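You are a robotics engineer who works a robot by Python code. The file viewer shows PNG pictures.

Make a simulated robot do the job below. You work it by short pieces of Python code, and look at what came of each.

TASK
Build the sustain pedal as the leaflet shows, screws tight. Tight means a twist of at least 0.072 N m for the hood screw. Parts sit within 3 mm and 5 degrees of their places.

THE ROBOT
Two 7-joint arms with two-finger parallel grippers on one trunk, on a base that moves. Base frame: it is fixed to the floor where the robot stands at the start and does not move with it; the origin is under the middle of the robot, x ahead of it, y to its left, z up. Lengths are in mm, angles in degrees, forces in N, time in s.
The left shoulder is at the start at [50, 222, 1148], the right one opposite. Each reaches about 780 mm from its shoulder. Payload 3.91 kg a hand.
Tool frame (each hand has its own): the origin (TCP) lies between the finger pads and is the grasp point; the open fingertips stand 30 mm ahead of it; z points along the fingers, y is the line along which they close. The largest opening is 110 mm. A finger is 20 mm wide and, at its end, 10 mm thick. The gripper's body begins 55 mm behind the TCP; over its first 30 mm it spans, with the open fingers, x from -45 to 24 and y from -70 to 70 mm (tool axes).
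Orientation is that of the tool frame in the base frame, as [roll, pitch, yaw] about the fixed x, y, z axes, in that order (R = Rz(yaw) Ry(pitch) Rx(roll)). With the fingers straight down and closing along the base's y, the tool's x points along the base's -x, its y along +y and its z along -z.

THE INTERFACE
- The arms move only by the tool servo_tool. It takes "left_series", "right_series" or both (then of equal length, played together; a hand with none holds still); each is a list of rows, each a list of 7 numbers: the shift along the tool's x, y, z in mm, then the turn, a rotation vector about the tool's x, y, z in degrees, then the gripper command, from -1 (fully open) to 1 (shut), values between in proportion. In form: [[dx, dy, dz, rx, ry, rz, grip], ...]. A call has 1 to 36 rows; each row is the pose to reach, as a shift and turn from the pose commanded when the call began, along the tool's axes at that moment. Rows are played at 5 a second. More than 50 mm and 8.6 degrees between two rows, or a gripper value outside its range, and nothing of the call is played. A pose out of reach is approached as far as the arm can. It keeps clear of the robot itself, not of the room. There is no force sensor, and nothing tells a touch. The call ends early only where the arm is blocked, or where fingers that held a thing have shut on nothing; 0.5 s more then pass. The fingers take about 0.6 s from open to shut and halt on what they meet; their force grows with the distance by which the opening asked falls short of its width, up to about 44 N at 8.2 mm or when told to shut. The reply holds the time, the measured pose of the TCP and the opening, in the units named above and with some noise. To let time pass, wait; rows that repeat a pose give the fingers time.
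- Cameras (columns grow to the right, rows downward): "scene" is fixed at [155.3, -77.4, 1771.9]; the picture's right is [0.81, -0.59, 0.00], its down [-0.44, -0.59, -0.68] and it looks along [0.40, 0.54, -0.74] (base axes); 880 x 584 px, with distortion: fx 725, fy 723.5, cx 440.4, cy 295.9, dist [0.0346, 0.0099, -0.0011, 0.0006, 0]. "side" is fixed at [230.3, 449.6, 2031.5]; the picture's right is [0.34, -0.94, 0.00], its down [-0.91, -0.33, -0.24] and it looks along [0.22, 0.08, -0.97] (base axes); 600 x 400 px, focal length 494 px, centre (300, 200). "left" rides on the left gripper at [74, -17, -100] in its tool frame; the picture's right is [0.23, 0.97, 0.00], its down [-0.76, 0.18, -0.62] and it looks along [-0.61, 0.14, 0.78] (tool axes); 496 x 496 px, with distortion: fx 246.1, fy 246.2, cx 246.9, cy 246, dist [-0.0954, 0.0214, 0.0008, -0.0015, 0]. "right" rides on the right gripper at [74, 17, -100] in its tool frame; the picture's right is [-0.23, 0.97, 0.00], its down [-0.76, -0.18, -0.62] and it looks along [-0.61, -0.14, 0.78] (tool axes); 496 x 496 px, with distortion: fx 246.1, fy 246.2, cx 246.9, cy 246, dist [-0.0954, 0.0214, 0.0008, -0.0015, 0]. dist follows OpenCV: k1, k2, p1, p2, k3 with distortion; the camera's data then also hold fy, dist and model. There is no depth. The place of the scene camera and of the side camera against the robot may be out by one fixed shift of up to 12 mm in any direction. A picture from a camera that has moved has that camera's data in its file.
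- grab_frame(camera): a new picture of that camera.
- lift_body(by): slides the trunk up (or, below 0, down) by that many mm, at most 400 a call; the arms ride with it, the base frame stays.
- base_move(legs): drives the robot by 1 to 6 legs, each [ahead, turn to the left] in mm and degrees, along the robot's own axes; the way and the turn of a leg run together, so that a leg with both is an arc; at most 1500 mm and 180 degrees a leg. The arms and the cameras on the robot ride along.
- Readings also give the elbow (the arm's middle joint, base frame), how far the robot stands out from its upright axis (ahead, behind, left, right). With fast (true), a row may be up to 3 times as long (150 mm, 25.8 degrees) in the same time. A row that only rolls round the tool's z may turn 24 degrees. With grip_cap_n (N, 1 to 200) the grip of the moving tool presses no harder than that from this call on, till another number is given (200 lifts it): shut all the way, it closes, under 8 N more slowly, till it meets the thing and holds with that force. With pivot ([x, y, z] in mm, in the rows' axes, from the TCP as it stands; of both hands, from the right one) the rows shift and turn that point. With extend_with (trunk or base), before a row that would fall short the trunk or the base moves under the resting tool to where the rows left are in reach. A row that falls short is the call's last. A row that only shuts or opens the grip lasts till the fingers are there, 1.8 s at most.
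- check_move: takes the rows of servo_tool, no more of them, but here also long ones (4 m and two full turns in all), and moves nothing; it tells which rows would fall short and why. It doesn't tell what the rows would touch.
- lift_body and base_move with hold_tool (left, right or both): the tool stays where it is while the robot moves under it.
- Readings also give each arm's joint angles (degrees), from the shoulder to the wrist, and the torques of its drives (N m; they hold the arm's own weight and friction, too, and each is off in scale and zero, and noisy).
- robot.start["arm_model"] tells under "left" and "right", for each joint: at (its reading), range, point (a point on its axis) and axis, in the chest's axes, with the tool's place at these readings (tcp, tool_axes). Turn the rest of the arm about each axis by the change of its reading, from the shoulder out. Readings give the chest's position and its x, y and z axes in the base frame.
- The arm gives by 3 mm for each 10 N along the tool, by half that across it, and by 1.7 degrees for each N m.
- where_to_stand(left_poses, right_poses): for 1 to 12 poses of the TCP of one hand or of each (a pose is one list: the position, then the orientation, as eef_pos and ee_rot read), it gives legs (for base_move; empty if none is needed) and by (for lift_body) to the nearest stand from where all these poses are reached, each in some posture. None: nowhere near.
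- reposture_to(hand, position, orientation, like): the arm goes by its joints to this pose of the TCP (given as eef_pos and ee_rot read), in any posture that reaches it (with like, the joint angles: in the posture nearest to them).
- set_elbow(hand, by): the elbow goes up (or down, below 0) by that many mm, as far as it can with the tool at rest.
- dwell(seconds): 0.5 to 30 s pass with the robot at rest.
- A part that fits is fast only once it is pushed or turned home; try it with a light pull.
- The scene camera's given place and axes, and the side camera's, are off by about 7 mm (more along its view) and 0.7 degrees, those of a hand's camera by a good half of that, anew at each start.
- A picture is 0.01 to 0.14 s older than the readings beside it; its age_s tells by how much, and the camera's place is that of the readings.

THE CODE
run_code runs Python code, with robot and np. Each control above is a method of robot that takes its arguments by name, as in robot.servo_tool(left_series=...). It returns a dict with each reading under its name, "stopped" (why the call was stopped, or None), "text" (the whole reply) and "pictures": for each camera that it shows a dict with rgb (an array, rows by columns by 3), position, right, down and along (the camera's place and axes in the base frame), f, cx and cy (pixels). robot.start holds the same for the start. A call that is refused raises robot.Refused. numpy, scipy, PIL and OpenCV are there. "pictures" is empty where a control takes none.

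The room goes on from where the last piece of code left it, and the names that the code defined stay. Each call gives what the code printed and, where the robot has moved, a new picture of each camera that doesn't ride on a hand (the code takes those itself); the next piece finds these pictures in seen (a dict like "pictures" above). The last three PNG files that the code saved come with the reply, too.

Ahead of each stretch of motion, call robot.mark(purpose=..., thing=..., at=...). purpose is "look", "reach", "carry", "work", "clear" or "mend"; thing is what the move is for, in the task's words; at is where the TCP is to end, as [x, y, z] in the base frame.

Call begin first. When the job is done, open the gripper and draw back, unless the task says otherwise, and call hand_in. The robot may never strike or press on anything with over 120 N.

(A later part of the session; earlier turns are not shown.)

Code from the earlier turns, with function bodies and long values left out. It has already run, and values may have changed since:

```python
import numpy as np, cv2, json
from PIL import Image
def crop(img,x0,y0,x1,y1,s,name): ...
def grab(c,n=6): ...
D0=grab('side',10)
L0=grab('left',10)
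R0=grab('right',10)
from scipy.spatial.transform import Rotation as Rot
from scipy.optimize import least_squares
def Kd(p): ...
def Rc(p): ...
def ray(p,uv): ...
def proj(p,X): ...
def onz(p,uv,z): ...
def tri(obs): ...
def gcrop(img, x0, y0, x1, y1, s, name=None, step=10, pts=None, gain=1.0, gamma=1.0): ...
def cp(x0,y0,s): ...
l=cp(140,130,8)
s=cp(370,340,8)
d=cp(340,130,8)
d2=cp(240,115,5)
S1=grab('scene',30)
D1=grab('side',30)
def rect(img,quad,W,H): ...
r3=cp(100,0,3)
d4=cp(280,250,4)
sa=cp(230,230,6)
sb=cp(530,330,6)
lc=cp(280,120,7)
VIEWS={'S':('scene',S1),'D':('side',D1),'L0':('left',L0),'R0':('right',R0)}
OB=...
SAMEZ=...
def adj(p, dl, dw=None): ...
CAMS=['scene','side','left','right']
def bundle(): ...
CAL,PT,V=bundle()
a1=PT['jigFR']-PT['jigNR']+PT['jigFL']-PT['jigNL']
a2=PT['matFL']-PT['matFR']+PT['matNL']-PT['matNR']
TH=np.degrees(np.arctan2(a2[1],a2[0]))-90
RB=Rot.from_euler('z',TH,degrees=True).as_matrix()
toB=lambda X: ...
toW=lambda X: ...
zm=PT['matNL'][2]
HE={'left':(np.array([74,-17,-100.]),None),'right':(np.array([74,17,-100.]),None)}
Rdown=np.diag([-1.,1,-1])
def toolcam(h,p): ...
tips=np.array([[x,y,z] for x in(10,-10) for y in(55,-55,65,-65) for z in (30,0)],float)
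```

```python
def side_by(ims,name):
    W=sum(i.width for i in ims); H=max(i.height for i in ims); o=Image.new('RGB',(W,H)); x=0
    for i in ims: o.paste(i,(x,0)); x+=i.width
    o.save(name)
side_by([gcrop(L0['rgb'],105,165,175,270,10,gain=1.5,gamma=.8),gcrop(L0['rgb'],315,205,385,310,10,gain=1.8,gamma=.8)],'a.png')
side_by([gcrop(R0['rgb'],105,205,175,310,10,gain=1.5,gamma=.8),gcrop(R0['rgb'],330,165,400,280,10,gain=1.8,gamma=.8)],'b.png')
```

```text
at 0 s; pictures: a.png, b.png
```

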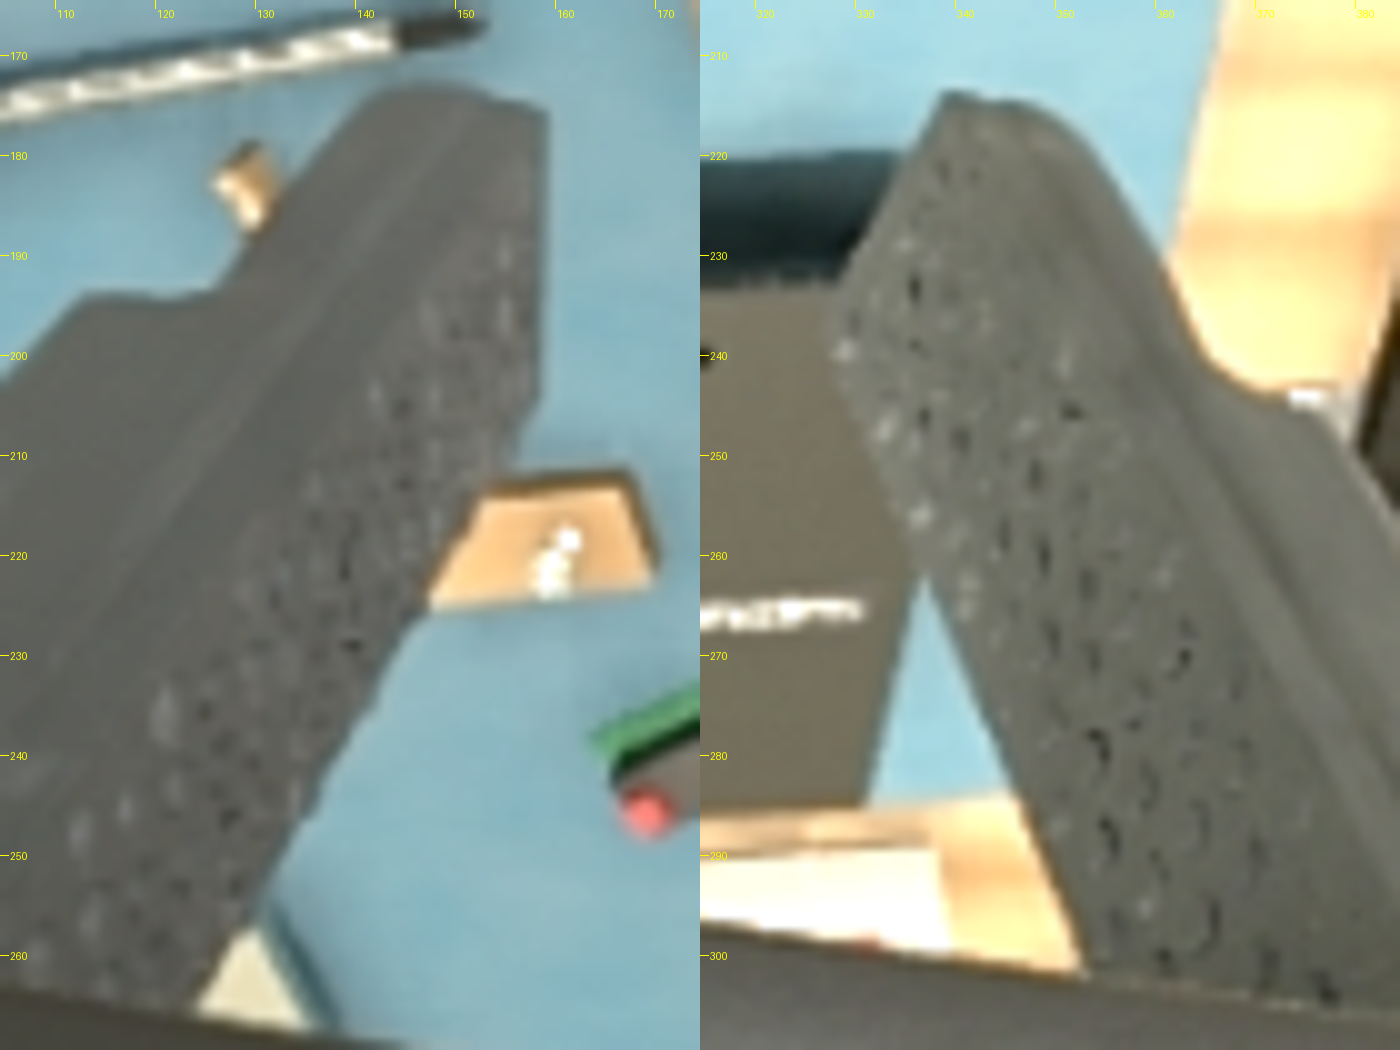

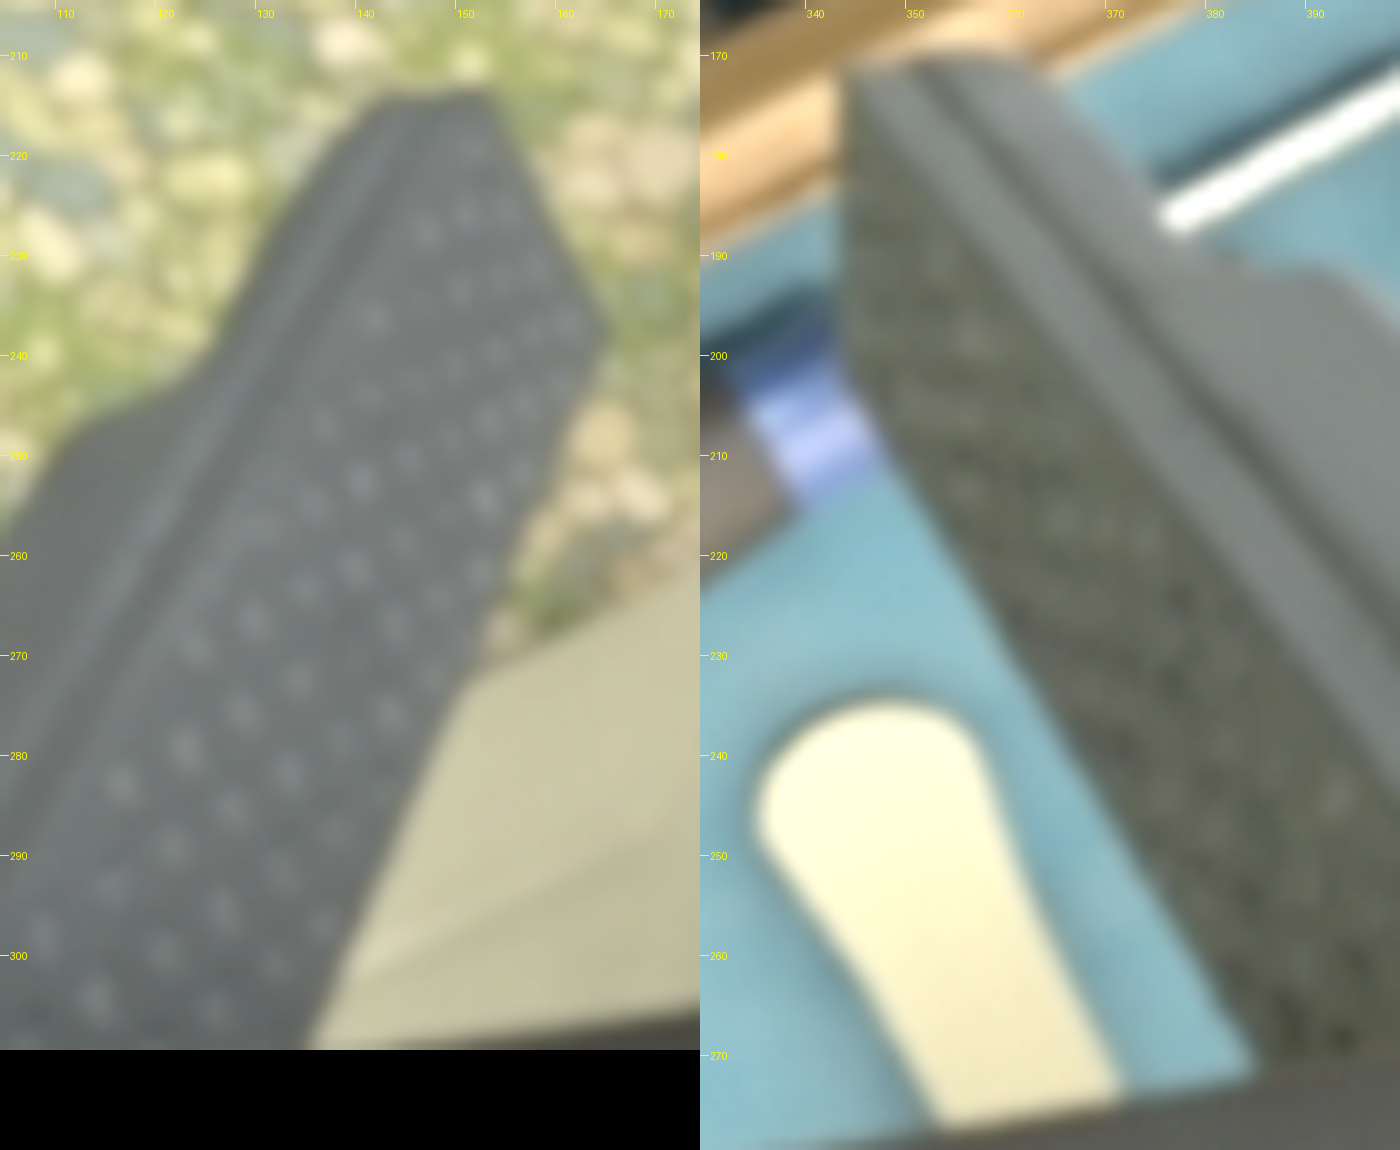

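```python
FING={'left':[((1,-1),110,(159.4,175.5)),((-1,-1),110,(158.5,204.7)),((1,1),110,(338.8,213.3)),((-1,1),110,(326.5,238))],
      'right':[((1,-1),110,(153.7,213.3)),((-1,-1),110,(165.6,237.5)),((1,1),110,(343.3,171.3)),((-1,1),110,(344,202.5))]}
FEDGE={'left':[((-1,-1),110,(124.2,265.5)),((-1,1),110,(353.1,301.7))],'right':[((-1,-1),110,(135.4,309.)),((-1,1),110,(385.8,271.7))]}
INTR={'left':L0,'right':R0}
def fing_res(C,fw):
    r=[]
    for h in('left','right'):
        tc=adj(toolcam(h,INTR[h]),C[CAMS.index(h)])
        for (sx,sy),w,uv in FING[h]: r+=list((proj(tc,[sx*(10+fw[0]),sy*(w/2+fw[1]),30+fw[2]])-uv)/.4)
        for (sx,sy),w,uv in FEDGE[h]:
            q=proj(tc,[[sx*(10+fw[0]),sy*(w/2+fw[1]),z] for z in np.linspace(-35,-10,26)])
            i=min(np.argmin(np.linalg.norm(q-uv,axis=1)),24); t=q[i+1]-q[i]; t/=np.linalg.norm(t); e=uv-q[i]
            r.append((t[0]*e[1]-t[1]*e[0])/.4)
    return np.r_[r,fw/[.4,.3,.3]]
def bundle():
    names=list(OB); hv=[v for v in VIEWS if VIEWS[v][0] in('left','right')]
    X0=np.array([tri([(VIEWS[v][1],uv) for v,uv in OB[n].items()])[0] for n in names])
    def un(x):
        C=x[:24].reshape(4,6); W=x[27:27+6*len(hv)].reshape(-1,6); X=x[27+6*len(hv):].reshape(-1,3)
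        V={v:adj(p,C[CAMS.index(c)],W[hv.index(v)] if v in hv else None) for v,(c,p) in VIEWS.items()}
        return C,W,X,V
    def f(x):
        C,W,X,V=un(x); r=[fing_res(C,x[24:27])]
        for v in V:
            idx=[i for i,n in enumerate(names) if v in OB[n]]
            r.append(((proj(V[v],X[idx])-np.array([OB[names[i]][v] for i in idx]))/0.3).ravel())
        r.append((C[:2]/[7,7,8,.5,.5,.5]).ravel()); r.append((C[2:]/[2.2,2.2,4,.25,.25,.25]).ravel()); r.append((W/[.7,.7,.7,.05,.05,.05]).ravel())
        for g in SAMEZ:
            z=X[[names.index(n) for n in g],2]; r.append((z-z.mean())/.1)
        return np.concatenate(r)
    sol=least_squares(f,np.r_[np.zeros(27+6*len(hv)),X0.ravel()],loss='soft_l1',f_scale=2)
    C,W,X,V=un(sol.x); print('cost',sol.cost,len(sol.fun)); print(C); print(W); print(sol.x[24:27],sol.fun[:20])
    return dict(zip(CAMS,C)),dict(zip(names,X)),V
CAL,PT,V=bundle()
for n in PT: print(n,PT[n],toB(PT[n]))
AM=robot.start['arm_model']
def fk(h,q):
    m=AM[h]; R=np.eye(3); t=np.zeros(3); pts=[];axs=[]
    for i in range(7):
        p=np.array(m['point'][i]); a=np.array(m['axis'][i]); a=a/np.linalg.norm(a)
        pts.append(R@p+t); axs.append(R@a)
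        Ri=cv2.Rodrigues(a*np.radians(q[i]-m['at'][i]))[0]
        t=t+R@(p-Ri@p); R=R@Ri
    return R@np.array(m['tcp'])+t, R@np.array(m['tool_axes']).T, np.array(pts), np.array(axs)
def ikstep(h,q,p,R,it=40,pull=0.0):
    q=np.array(q,float); rg=np.array(AM[h]['range'])
    for k in range(it):
        P_,R_,pts,axs=fk(h,q)
        e=np.r_[(p-P_)/300,Rot.from_matrix(R@R_.T).as_rotvec()]
        J=np.r_[np.cross(axs,P_-pts).T/300,axs.T]
        n=np.linalg.norm(e)
        if n<1e-4 and (pull==0 or k>10): break
        if n>.3: e*=.3/n
        mid=(rg.mean(1)-q)/(rg[:,1]-rg[:,0])*2; g=mid**5*pull
        Ji=J.T@np.linalg.inv(J@J.T+1e-4*np.eye(6))
        q=np.clip(q+np.degrees(Ji@e+(np.eye(7)-Ji@J)@g),rg[:,0],rg[:,1])
    P_,R_,pts,axs=fk(h,q)
    return q,np.linalg.norm(p-P_),np.degrees(np.linalg.norm(Rot.from_matrix(R@R_.T).as_rotvec())),pts[3]
Rz=lambda a: Rot.from_euler('z',a,degrees=True).as_matrix()
Ry=lambda a: Rot.from_euler('y',a,degrees=True).as_matrix()
Rx=lambda a: Rot.from_euler('x',a,degrees=True).as_matrix()
def down(psi): return Rz(psi)@Rdown   # bench axes; psi=0: camera on the robot's side
def test(h,stand,seq,q=None):
    q=np.array(AM[h]['at']) if q is None else q
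    Rs=Rz(stand[3]); o=np.array(stand[:3])
    p0,R0_,_,_=fk(h,q)
    for name,p,R in seq:
        p1=Rs.T@(np.array(p,float)-o); R1=Rs.T@R; rv=Rot.from_matrix(R1@R0_.T).as_rotvec(); we=0
        for t in np.linspace(0,1,13)[1:]:
            q,e,er,el=ikstep(h,q,p0+(p1-p0)*t,Rot.from_rotvec(rv*t).as_matrix()@R0_,pull=.05); we=max(we,e)
        print('%-12s'%name,np.round(q),'err %.1f %.1f worst %.1f'%(e,er,we),'elbow',np.round(Rs@el+o)); p0,R0_=p1,R1
    return q
```

```text
cost 24.469925851005346 169
[[ 3.45  5.03  4.38 -0.06  0.22  0.34]
 [-2.88  0.55 -4.99  0.02  0.01  0.13]
 [-2.3   1.28 -0.99  0.03  0.    0.05]
 [ 1.12  0.66  7.59 -0.09 -0.32  0.06]]
[[-0.2  -0.   -0.15  0.    0.   -0.  ]
 [ 0.21  0.01  0.18  0.   -0.01 -0.  ]]
[-0.46  0.1  -0.  ] [-0.4   0.34  0.25 -0.14  0.35  1.12 -0.07 -1.25  0.09  0.1  -2.93 -1.95  1.09  0.31  0.21  0.74 -1.08  0.16 -0.89 -0.45]
postR [492.38 337.35 931.56] [575.39 158.63 931.56]
postL [478.09 379.1  931.56] [575.48 202.76 931.56]
jigNR [415.24 287.39 893.43] [486.19 136.51 893.43]
jigNL [387.39 372.55 893.43] [487.59 226.1  893.43]
jigFR [637.25 362.41 893.44] [720.53 135.15 893.44]
jigFL [608.78 447.09 893.42] [721.19 224.48 893.42]
cone [475.28 482.04 895.92] [606.35 301.   895.92]
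matNL [300.38 609.12 888.06] [482.36 478.11 888.06]
matFL [639.93 723.79 888.05] [840.74 475.95 888.05]
matFR [832.21 161.29 888.05] [ 839.38 -118.5   888.05]
matNR [492.94  48.81 888.06] [ 481.96 -114.37  888.06]
blkNL [376.99 551.17 908.14] [535.92 398.37 908.14]
blkNR [384.99 527.8  908.15] [535.88 373.66 908.15]
blkFR [400.   533.67 908.15] [551.98 374.33 908.15]
blkFL [391.93 556.64 908.14] [551.83 398.68 908.14]
hoodHR0 [505.53 565.54 929.31] [662.13 370.09 929.31]
hoodHL0 [492.95 607.81 929.31] [664.01 414.16 929.31]
at 0 s; pictures: none, as the robot has not moved
```

```python
stand=(205,150,1148,0)
Rsd=np.c_[[0,0,1.],[1,0,0],[0,1,0]]   # tool x up, z along +v
print(np.linalg.det(Rsd))
q=test('right',stand,[('sw pick',(660,90,925),down(112)),('sw place',(625,181,930),down(0)),('spring',(756,104,935),down(60)),('peg',(580,181,940),down(90)),
 ('lever',(680,-30,925),down(2)),('lever pl',(620,181,950),down(0)),('pin',(800,8,922),down(-8)),('pin in',(690,110,945),down(-90)),('up',(600,-100,1050),down(-90)),('sd',(508,-85,905),Rsd),('sd up',(508,-85,1050),Rsd),('screw',(575,203,1120),down(-90))])
q=test('left',stand,[('hood',(725,390,935),down(-3)),('hood pl',(635,181,940),down(0)),('scr',(606,49,935),down(0)),('hole',(575,159,970),down(0))])
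def pose_w(p,R): return list(toW(p))+list(Rot.from_matrix(RB@R).as_euler('xyz',degrees=True))
print(robot.where_to_stand(right_poses=[pose_w((660,90,925),down(112)),pose_w((756,104,935),down(60)),pose_w((800,8,922),down(-8)),pose_w((690,150,945),down(-90)),pose_w((508,-85,905),Rsd),pose_w((575,203,1120),down(-90))],left_poses=[pose_w((725,390,935),down(0)),pose_w((606,49,935),down(0))]))
print(toB(onz(V['D'],[[415,291],[385,290]],0)), onz(V['D'],[[341,398],[345,384],[362,388]],100))
```

```text
1.0
sw pick      [  91.   23.  -97.   91.  -90.   83. -172.] err 0.1 51.4 worst 0.1 elbow [ 537. -169. 1149.]
sw place     [  94.    8. -100.   88.  -86.   81. -101.] err 0.0 0.0 worst 0.0 elbow [ 552.  -95. 1163.]
spring       [  89.    9.  -93.   58.  -89.   87. -172.] err 0.0 19.1 worst 0.0 elbow [ 552.  -99. 1142.]
peg          [  92.   10.  -96.   99.  -89.   84. -172.] err 0.0 9.7 worst 0.0 elbow [ 551. -105. 1158.]
lever        [  93.   40. -100.   94.  -89.   82. -128.] err 0.0 0.0 worst 0.0 elbow [ 496. -248. 1156.]
lever pl     [  96.    9.  -99.   89.  -84.   82. -100.] err 0.0 0.0 worst 0.0 elbow [ 551.  -97. 1176.]
pin          [  89.   15.  -98.   48.  -85.   84. -140.] err 0.0 0.0 worst 0.0 elbow [ 548. -129. 1142.]
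pin in       [ 95.  16. -99.  81. -84.  83. -26.] err 0.0 0.0 worst 0.0 elbow [ 545. -137. 1169.]
up           [112.  59. -98. 113. -76.  95. -37.] err 0.0 0.0 worst 0.0 elbow [ 413. -318. 1208.]
sd           [  49.   79.  -93.  101.    1.   69. -134.] err 0.0 0.0 worst 0.0 elbow [ 311. -361. 1098.]
sd up        [  49.   94.  -71.  117.    2.   67. -113.] err 0.0 0.0 worst 0.0 elbow [ 257. -370. 1155.]
screw        [115.   5. -88.  87. -65.  96.  -6.] err 0.0 0.0 worst 0.0 elbow [ 525.  -79. 1274.]
hood         [-66. 147.  45.  81. 117. -65.  31.] err 0.0 0.0 worst 0.0 elbow [ 496.  523. 1240.]
hood pl      [-66. 147.  63.  99. 107. -66.  74.] err 108.0 16.9 worst 108.0 elbow [ 496.  519. 1245.]
scr          [-66. 147.  67.  98. 106. -64.  91.] err 227.6 34.1 worst 227.6 elbow [ 495.  519. 1246.]
hole         [-66. 147.  69. 109. 106. -70.  86.] err 93.8 16.8 worst 216.4 elbow [ 495.  519. 1247.]
solution.py:74: UserWarning: Gimbal lock detected. Setting third angle to zero since it is not possible to uniquely determine all angles.
{'stopped': None, 'text': 'legs: None\nby: None', 'legs': None, 'by': None, 'pictures': {}}
[[ 490.18 -110.86    0.  ]
 [ 492.33   10.74    0.  ]] [[ 22.6  218.42 100.  ]
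 [ 73.55 220.1  100.  ]
 [ 81.67 156.7  100.  ]]
at 0 s; pictures: scene, side
```

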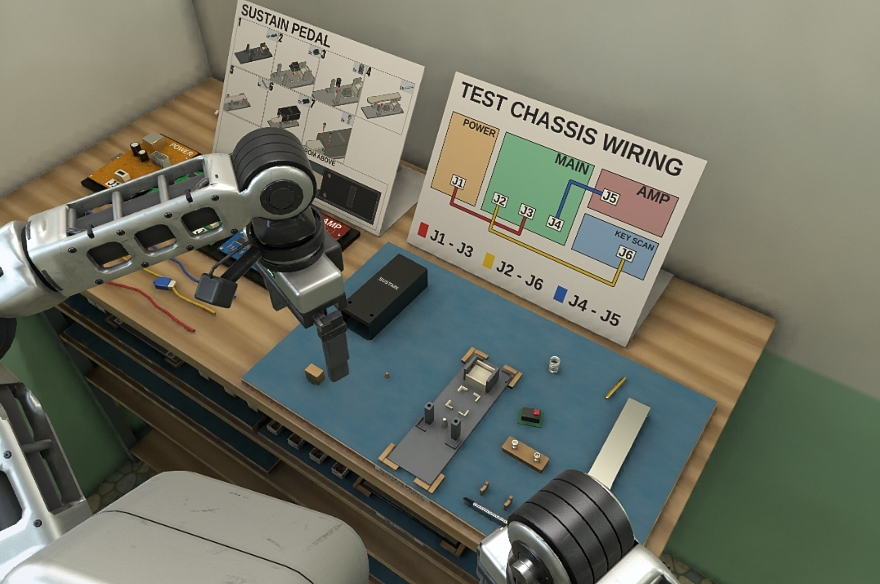

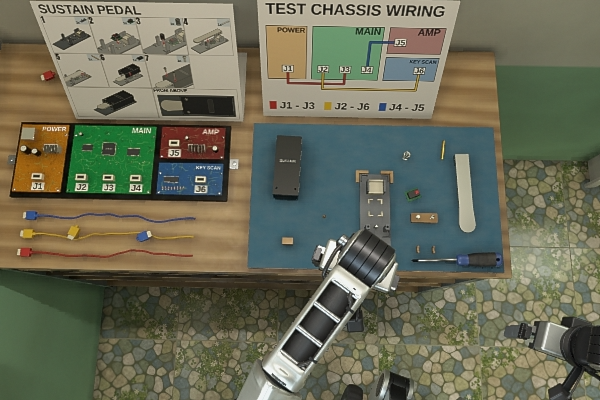

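```python
import warnings; warnings.filterwarnings('ignore')
def endof(legs):
    x=y=0;h=0
    for a,t in legs:
        t=np.radians(t)
        if abs(t)<1e-6: x+=a*np.cos(h); y+=a*np.sin(h)
        else:
            R=a/t; x+=R*(np.sin(h+t)-np.sin(h)); y+=R*(np.cos(h)-np.cos(h+t)); h+=t
    return toB([x,y,0])[:2],np.degrees(h)-TH
RP={'sw':pose_w((660,90,925),down(-68)),'spring':pose_w((756,104,935),down(-90)),'pin':pose_w((800,8,922),down(-8)),'pinin':pose_w((690,150,945),down(-90)),'sd':pose_w((508,-85,905),Rsd),'screw':pose_w((575,203,1120),down(-90))}
LP={'hood':pose_w((725,390,935),down(0)),'scr':pose_w((606,49,935),down(0)),'lsw':pose_w((660,90,925),down(112)),'lspring':pose_w((756,104,935),down(90))}
def ws(rs,ls):
    kw={}
    if rs: kw['right_poses']=[RP[k] for k in rs]
    if ls: kw['left_poses']=[LP[k] for k in ls]
    r=robot.where_to_stand(**kw); print(rs,ls,r['legs'],r['by'],endof(r['legs']) if r['legs'] is not None else None)
for k in RP: ws([k],[])
for k in LP: ws([],[k])
ws(list(RP),[]); ws(['pin'],['hood']); ws(['sw','pinin','sd','screw'],['hood','scr'])
```

```text
['sw'] [] [[0.0, 76.0], [309.2, 0.0], [0.0, -61.0]] 0.0 (array([168.42, 259.3 ]), np.float64(-4.004153721727723))
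['spring'] [] [[0.0, 63.4], [167.7, 0.0], [0.0, -3.4]] 0.0 (array([119.83, 117.32]), np.float64(40.99584627827226))
['pin'] [] [[0.0, 26.6], [167.7, 0.0], [0.0, 33.4]] 0.0 (array([166.23,  22.17]), np.float64(40.99584627827226))
['pinin'] [] [[0.0, 76.0], [309.2, 0.0], [0.0, -46.0]] 0.0 (array([168.42, 259.3 ]), np.float64(10.995846278272271))
['sd'] [] [[150.0, 0.0]] 0.0 (array([141.82, -48.85]), np.float64(-19.004153721727732))
['screw'] [] [[0.0, 76.0], [309.2, 0.0], [0.0, -61.0]] 0.0 (array([168.42, 259.3 ]), np.float64(-4.004153721727723))
[] ['hood'] [[0.0, 26.6], [167.7, 0.0], [0.0, -26.6]] 0.0 (array([166.23,  22.17]), np.float64(-19.004153721727732))
[] ['scr'] [[75.0, 0.0]] 0.0 (array([ 70.91, -24.42]), np.float64(-19.004153721727732))
[] ['lsw'] [[0.0, 45.0], [106.1, 0.0], [0.0, -45.0]] 0.0 (array([95.37, 46.5 ]), np.float64(-19.004153721727732))
[] ['lspring'] [[150.0, 0.0], [0.0, -15.0]] 0.0 (array([141.82, -48.85]), np.float64(-34.00415372172773))
['sw', 'spring', 'pin', 'pinin', 'sd', 'screw'] [] [[0.0, 26.6], [167.7, 0.0], [0.0, 33.4]] 0.0 (array([166.23,  22.17]), np.float64(40.99584627827226))
['pin'] ['hood'] None None None
['sw', 'pinin', 'sd', 'screw'] ['hood', 'scr'] [[0.0, 71.6], [237.2, 0.0], [0.0, -56.6]] 0.0 (array([144.08, 188.42]), np.float64(-4.004153721727736))
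at 0 s; pictures: scene, side
```

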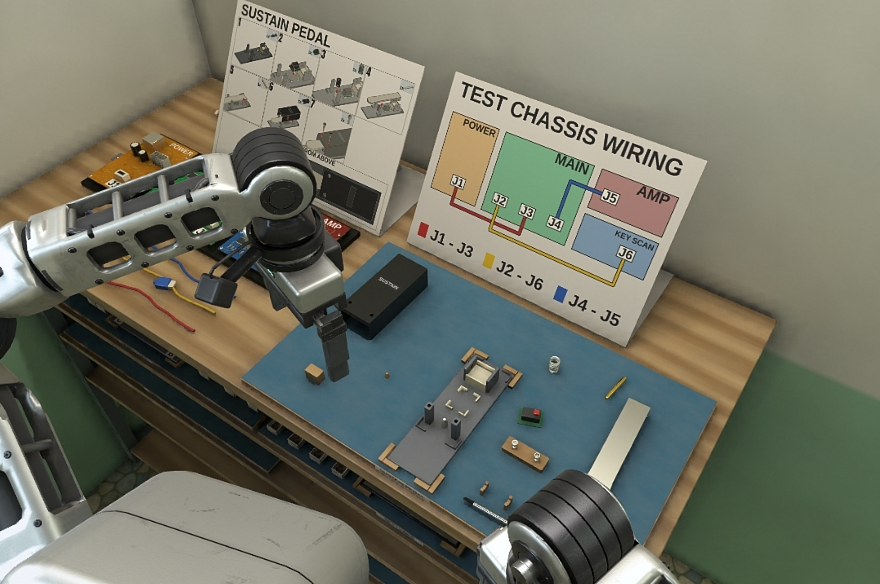

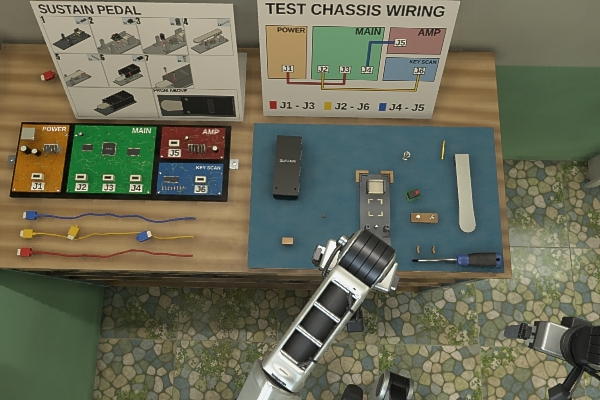

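```python
legs=[[0,62],[131,0],[113.6,-38]]
print(endof(legs))
robot.mark(purpose='reach',thing='switch board',at=[float(v) for v in toW([497,562,1193])])
r=robot.base_move(legs=legs); print(r['text'])
LAST=r
L1=grab('left',8); R1=grab('right',8)
gcrop(L1['rgb'],0,60,496,496,2.5,'a.png',step=20); gcrop(R1['rgb'],0,60,496,400,2.5,'b.png',step=20)
```

```text
(array([197.7 , 134.69]), np.float64(4.995846278272264))
t: 9.8
left_eef_pos: [243.9, 693.6, 1194.2]
left_ee_rot: [-180.0, 0.0, -151.9]
left_width: 110.0
left_joint angles: [1.8, 123.8, 17.0, 98.9, 127.0, -100.6, 17.1]
left_joint torques: [5.09, 9.01, 4.98, -3.66, 0.05, 0.02, -0.02]
left_elbow: [-30.7, 627.5, 1318.9]
right_eef_pos: [417.7, 372.9, 1140.9]
right_ee_rot: [179.9, 0.0, -152.1]
right_width: 110.0
right_joint angles: [106.2, 7.0, -72.4, 94.4, -71.6, 107.5, -87.2]
right_joint torques: [12.62, 1.97, 6.91, -0.95, 0.17, 0.1, -0.1]
right_elbow: [544.0, 128.6, 1236.2]
trunk travel left (down, up): [-390.0, 92.0]
robot x, y, heading: [132.8, 185.0, 27.9]
stands out: [400.0, 293.0, 536.0, 296.0]
chest position: [132.1, 183.1, 1148.1]
chest axes: [[0.8835, 0.4684, 0.0], [-0.4684, 0.8835, 0.0], [0.0, 0.0, 1.0]]
stopped in leg 3: the robot was blocked (the scanner: something stands in the base's way); the commanded pose is now the measured one
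at 10 s; pictures: scene, side, a.png, b.png
```

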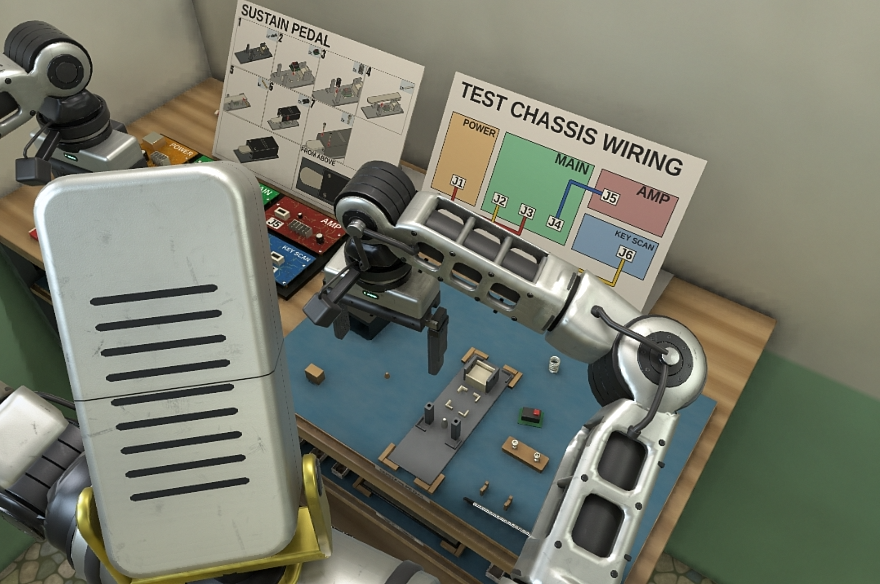

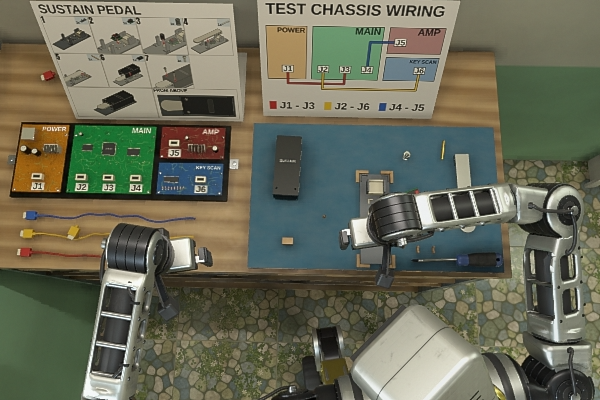

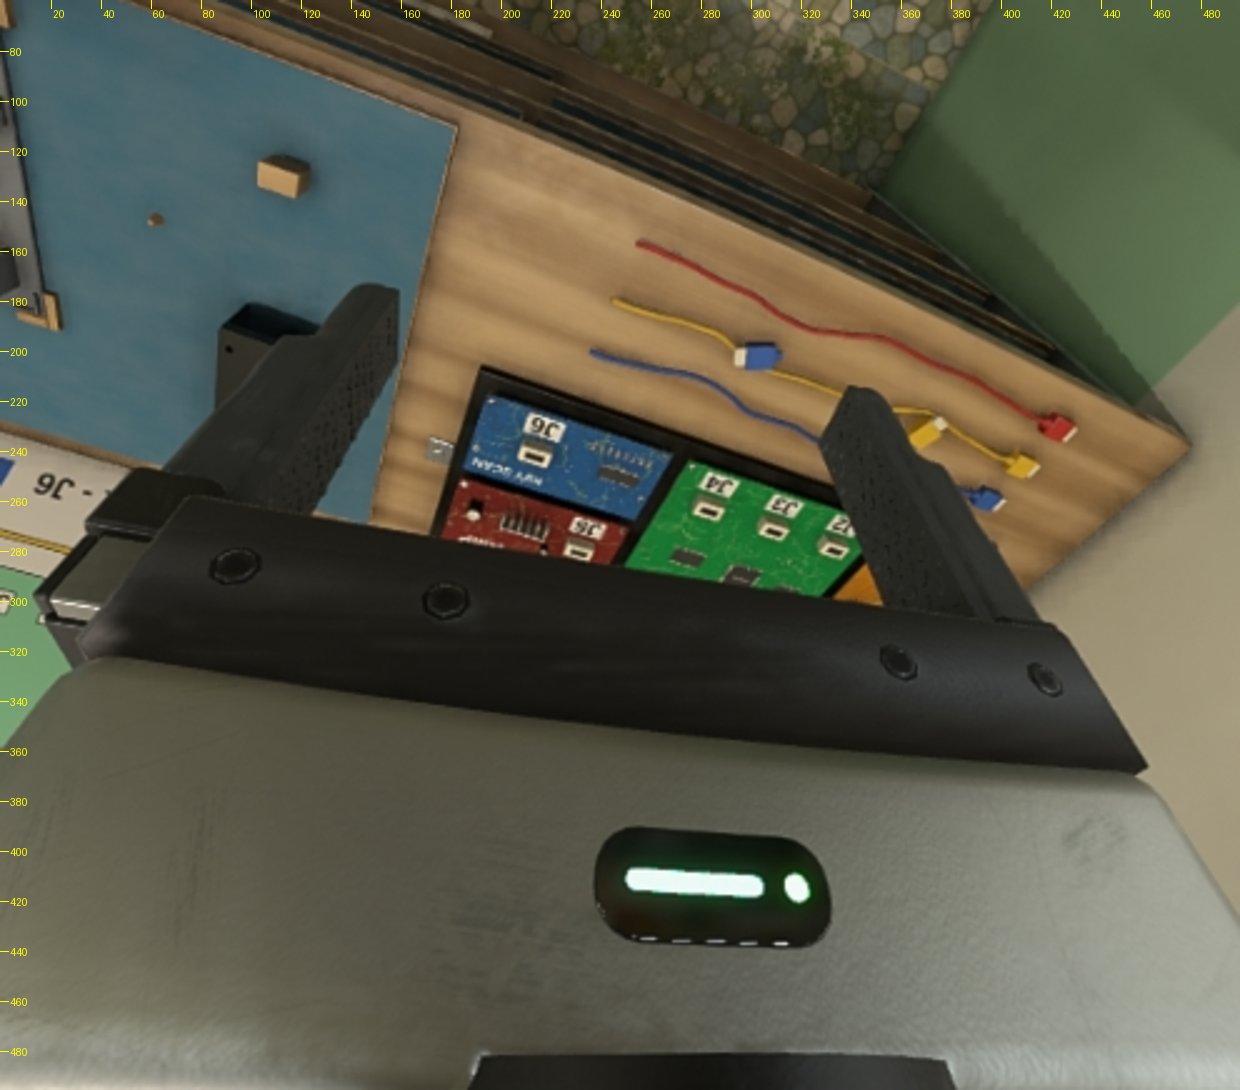

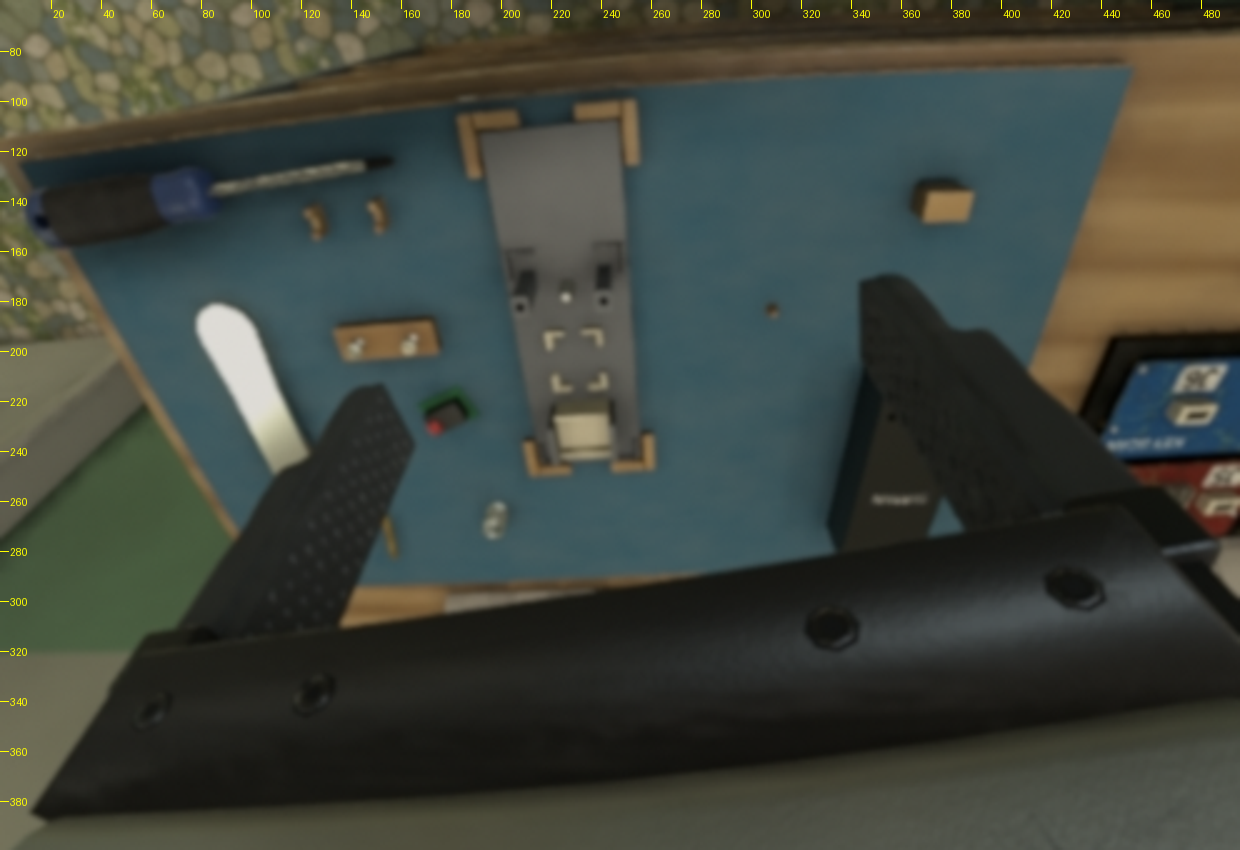

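```python
gcrop(R1['rgb'],110,85,280,285,7,'a.png',gain=1.4,gamma=.9)
gcrop(R1['rgb'],290,70,470,240,6,'b.png',gain=1.4,gamma=.9)
gcrop(L1['rgb'],0,90,200,220,7,'c.png',gain=1.3,gamma=.9)
```

```text
at 10 s; pictures: a.png, b.png, c.png
```

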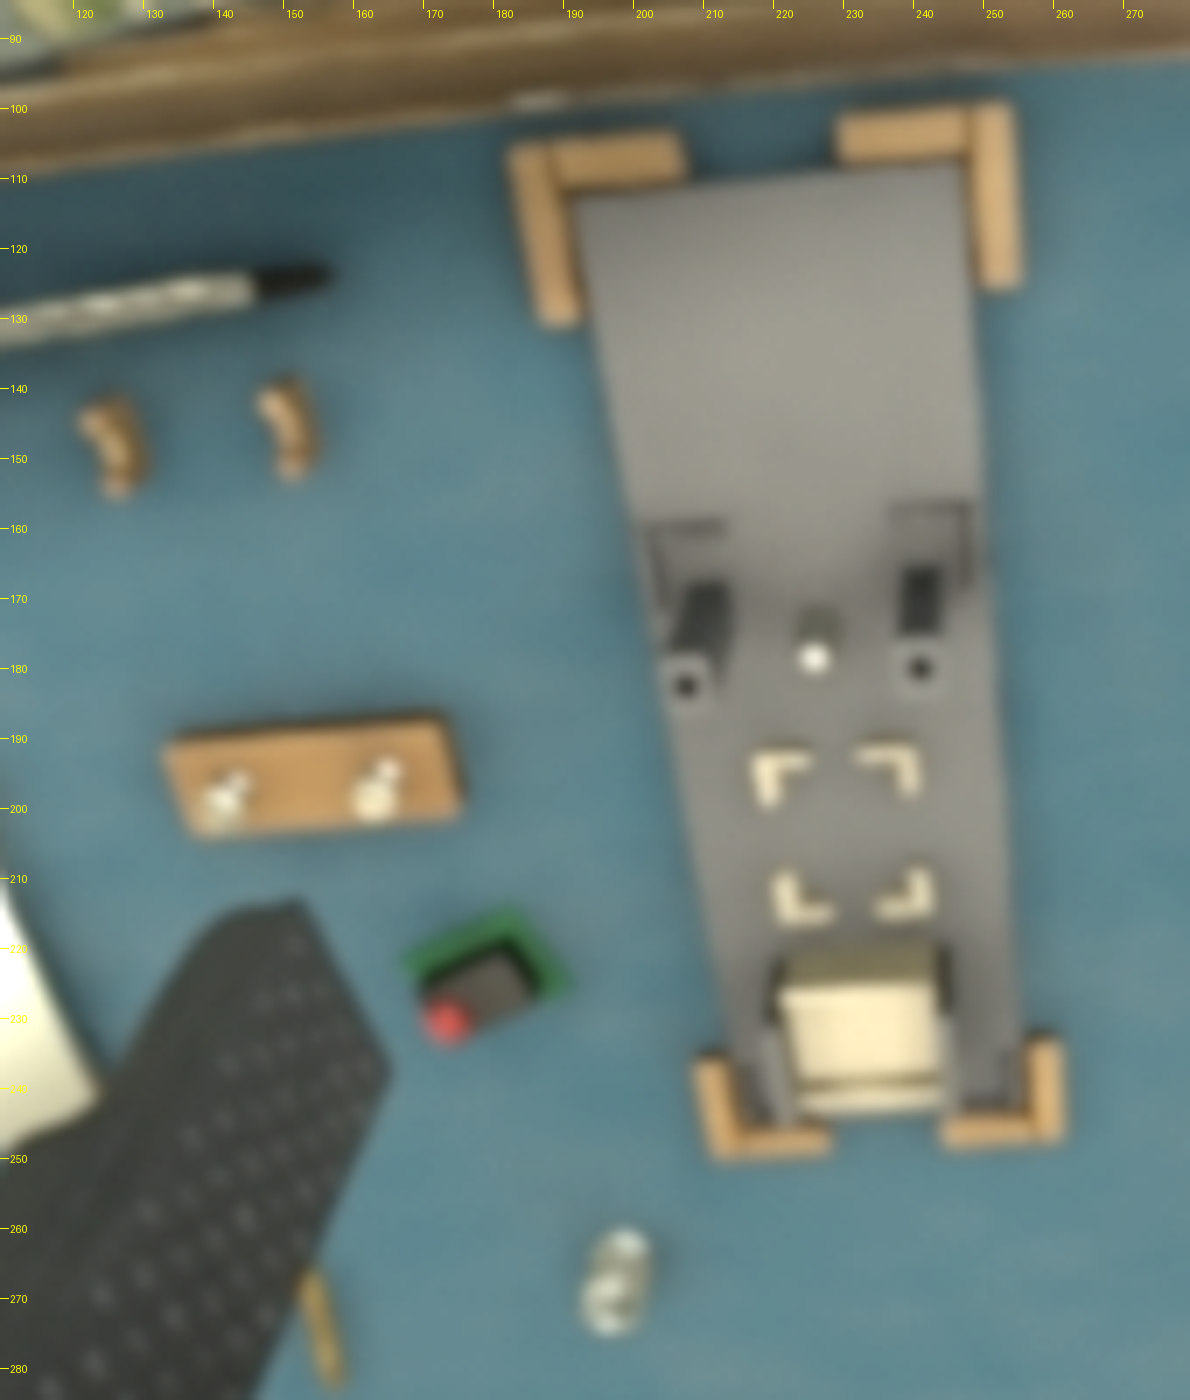

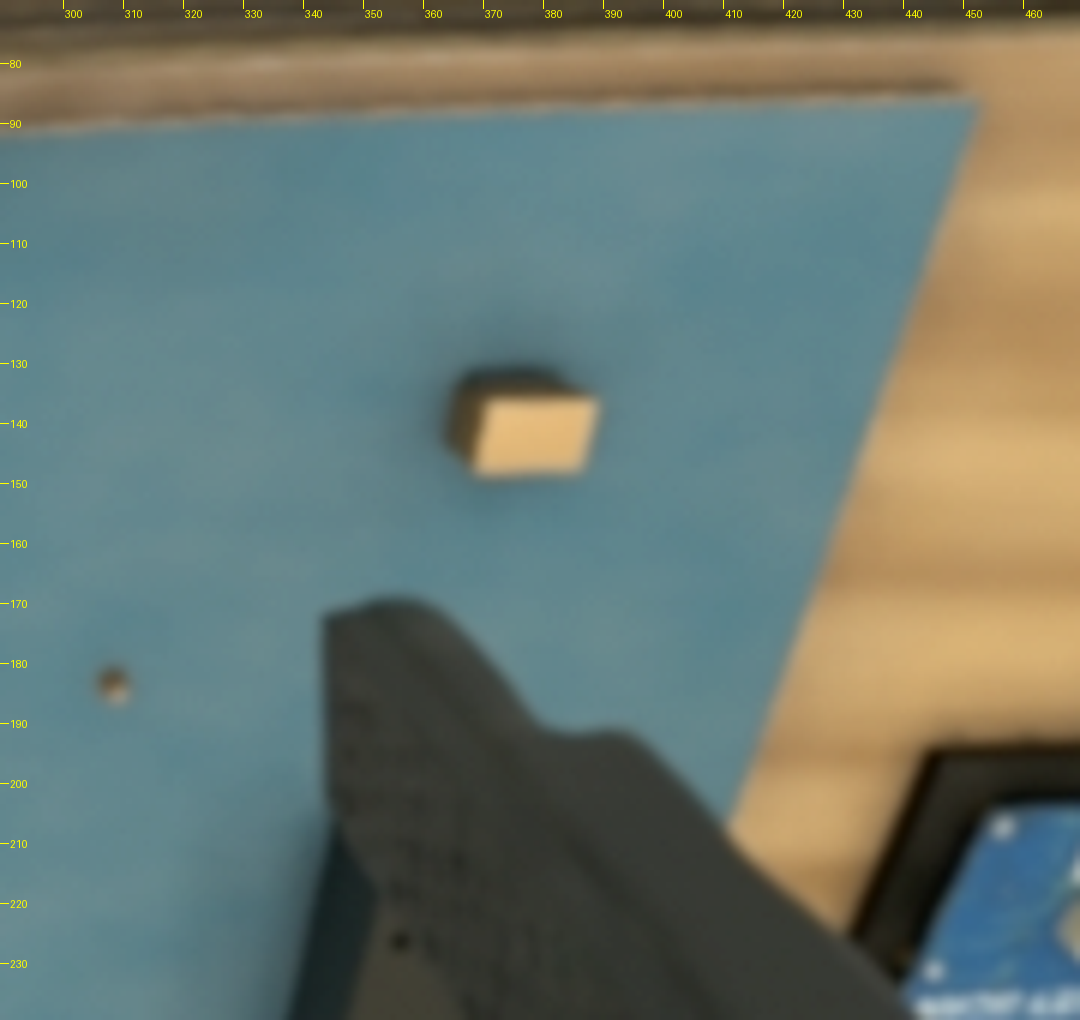

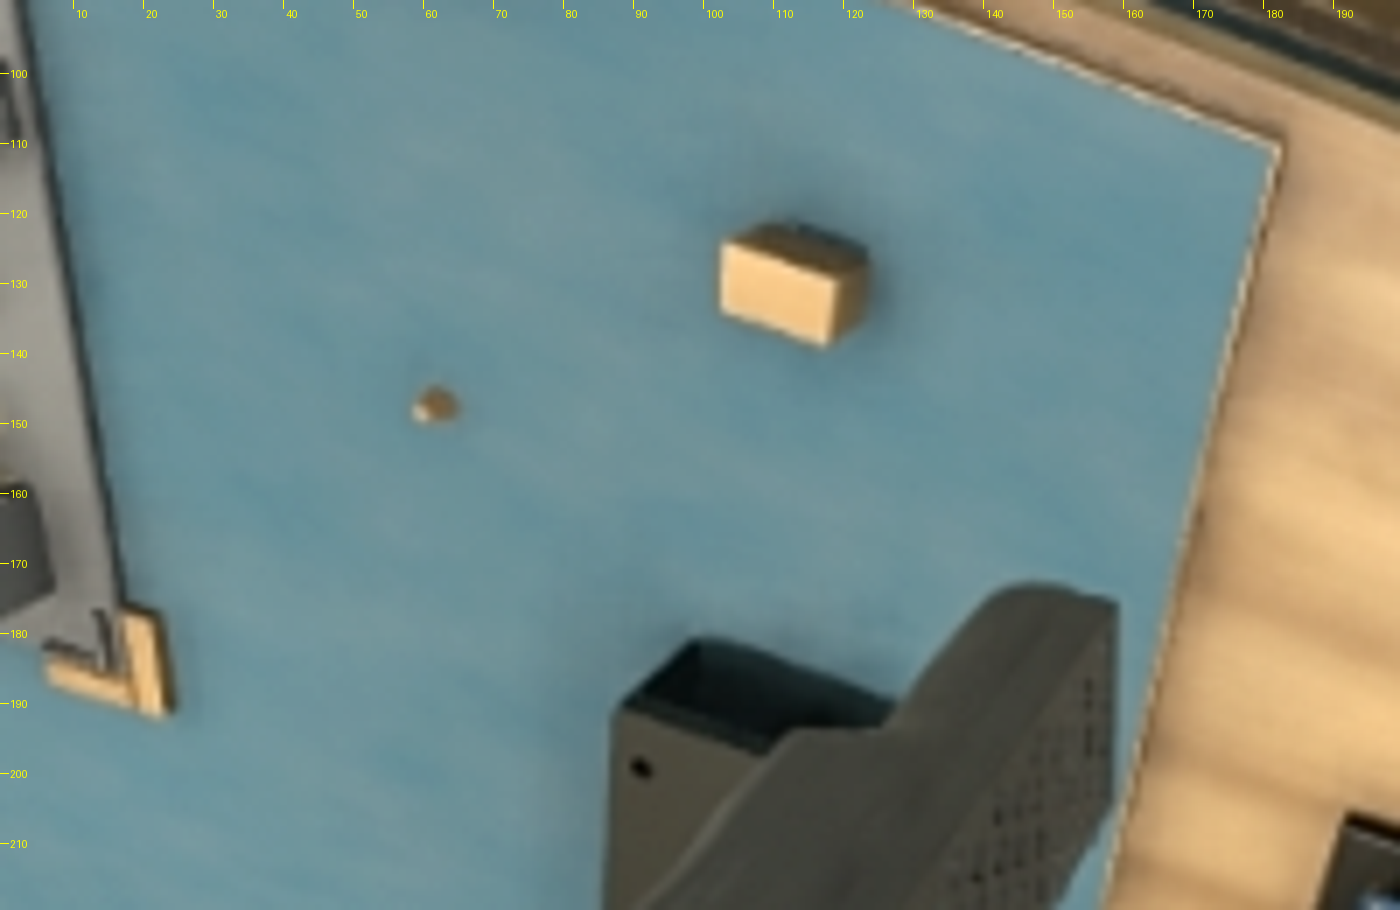

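```python
def addv(name,cam,p,c,pts):
    VIEWS[name]=(cam,p)
    for k,xy in pts.items(): OB.setdefault(k,{})[name]=c(*xy)
addv('R1','right',R1,cp(110,85,7),{'postR':(686,686),'postL':(920,668),'jigNR':(506,146),'jigNL':(1014,100),'jigFR':(712,1163),'jigFL':(1066,1142),'red':(447,1024),'swA':(401,960),'swB':(515,902),'swC':(577,990),'peg':(814,659)})
addv('R1','right',R1,cp(290,70,6),{'matNL':(981,101),'blkNR':(488,400),'blkNL':(600,398),'blkFR':(473,477),'blkFL':(582,473),'hoodHR0':(401,942),'cone':(118,696)})
addv('L1','left',L1,cp(0,90,7),{'matNL':(1273,153),'blkNR':(722,240),'blkNL':(841,280),'blkFR':(720,310),'blkFL':(828,348),'hoodHR0':(641,768),'cone':(421,413),'jigFL':(167,719)})
addv('L0','left',L0,l,{'red':(237,935),'swA':(189,871),'swB':(293,819),'swC':(357,890),'peg':(544,612)})
addv('S','scene',S1,sb,{'red':(40,489)}); addv('S','scene',S1,s,{'peg':(595,633)}); addv('D','side',D1,d,{'red':(617,494)})
CAL,PT,V=bundle()
for n in PT: print(n,toB(PT[n]))
ch=toB(LAST['chest position']); stand=(ch[0],ch[1],ch[2],27.93-TH); print(stand)
qL=np.array([95,25,97,70,88,-83,0.])
print(fk('left',[106.24,7.01,72.35,94.46,71.56,-107.49,87.16])[:2])
q=test('left',stand,[('pre',(640,150,1030),down(100)),('sw pick',(660,90,925),down(112)),('sw place',(625,181,930),down(0)),('hood',(725,390,935),down(-3)),('hood pl',(635,181,940),down(0)),('scr',(606,49,935),down(0)),('hole',(575,159,970),down(0))],q=np.array([106.24,7.01,72.35,94.46,71.56,-107.49,87.16]))
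```

```text
cost 43.11096896498641 249
[[ 2.76  5.42  3.82 -0.02  0.28  0.41]
 [-3.04  0.18 -5.83  0.05 -0.    0.22]
 [-2.4   1.23 -0.96  0.02  0.05  0.09]
 [ 1.38  0.77  7.6  -0.04 -0.43  0.07]]
[[ 0.14  0.21 -0.3   0.02 -0.   -0.01]
 [ 0.26  0.31  0.36  0.02 -0.01  0.  ]
 [ 0.15 -0.63 -0.2  -0.02 -0.   -0.01]
 [-0.58  0.07  0.16 -0.    0.01  0.01]]
[-0.47  0.09 -0.  ] [-0.61  0.41  0.07 -0.07  0.2   0.95 -0.19 -1.43 -0.06 -0.05 -2.68 -1.77  1.35  0.44  0.19  0.65 -0.96  0.11 -0.79 -0.43]
postR [576.09 158.82 930.93]
postL [576.19 203.   930.93]
jigNR [486.51 136.61 893.13]
jigNL [487.68 226.69 893.13]
jigFR [721.41 135.05 893.14]
jigFL [722.   224.95 893.11]
cone [606.92 301.03 895.91]
matNL [483.7  479.1  887.35]
matFL [842.48 476.34 887.35]
matFR [ 840.01 -119.07  887.35]
matNR [ 482.16 -114.47  887.35]
blkNL [536.93 399.25 907.67]
blkNR [536.76 374.24 907.7 ]
blkFR [552.89 374.58 907.69]
blkFL [552.82 398.98 907.7 ]
hoodHR0 [663.11 370.45 928.81]
hoodHL0 [665.21 414.6  928.81]
red [666.28  82.52 905.56]
swA [654.94  70.57 892.59]
swB [640.97 102.26 893.81]
swC [677.43 105.62 876.14]
peg [581.01 180.77 910.33]
(np.float64(184.52396540318904), np.float64(130.1035210587427), np.float64(1148.1), np.float64(8.925846278272267))
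(array([299.93, 456.41, 324.32]), array([[-0.95,  0.28,  0.15],
       [-0.32, -0.81, -0.49],
       [-0.01, -0.52,  0.86]]))
pre          [  90.    1.  -76.   74.   86. -104.  163.] err 0.0 0.0 worst 0.0 elbow [ 496.  391. 1153.]
sw pick      [ 88. -11. -95.  57.  91. -85. 171.] err 0.0 0.0 worst 0.0 elbow [ 496.  326. 1138.]
sw place     [ 90.  10. -95.  84.  90. -85.  65.] err 0.0 0.0 worst 0.0 elbow [ 488.  434. 1145.]
hood         [ 89.  24. -92.  60.  90. -87.  24.] err 0.0 0.0 worst 0.0 elbow [ 460.  503. 1141.]
hood pl      [ 90.   9. -94.  81.  91. -86.  64.] err 0.0 0.0 worst 0.0 elbow [ 489.  429. 1149.]
scr          [ 89. -13. -94.  67.  91. -86.  71.] err 0.0 0.0 worst 0.0 elbow [ 495.  315. 1144.]
hole         [ 96.  10. -95.  95.  96. -86.  76.] err 0.0 0.0 worst 0.0 elbow [ 486.  433. 1180.]
at 10 s; pictures: none, as the robot has not moved
```

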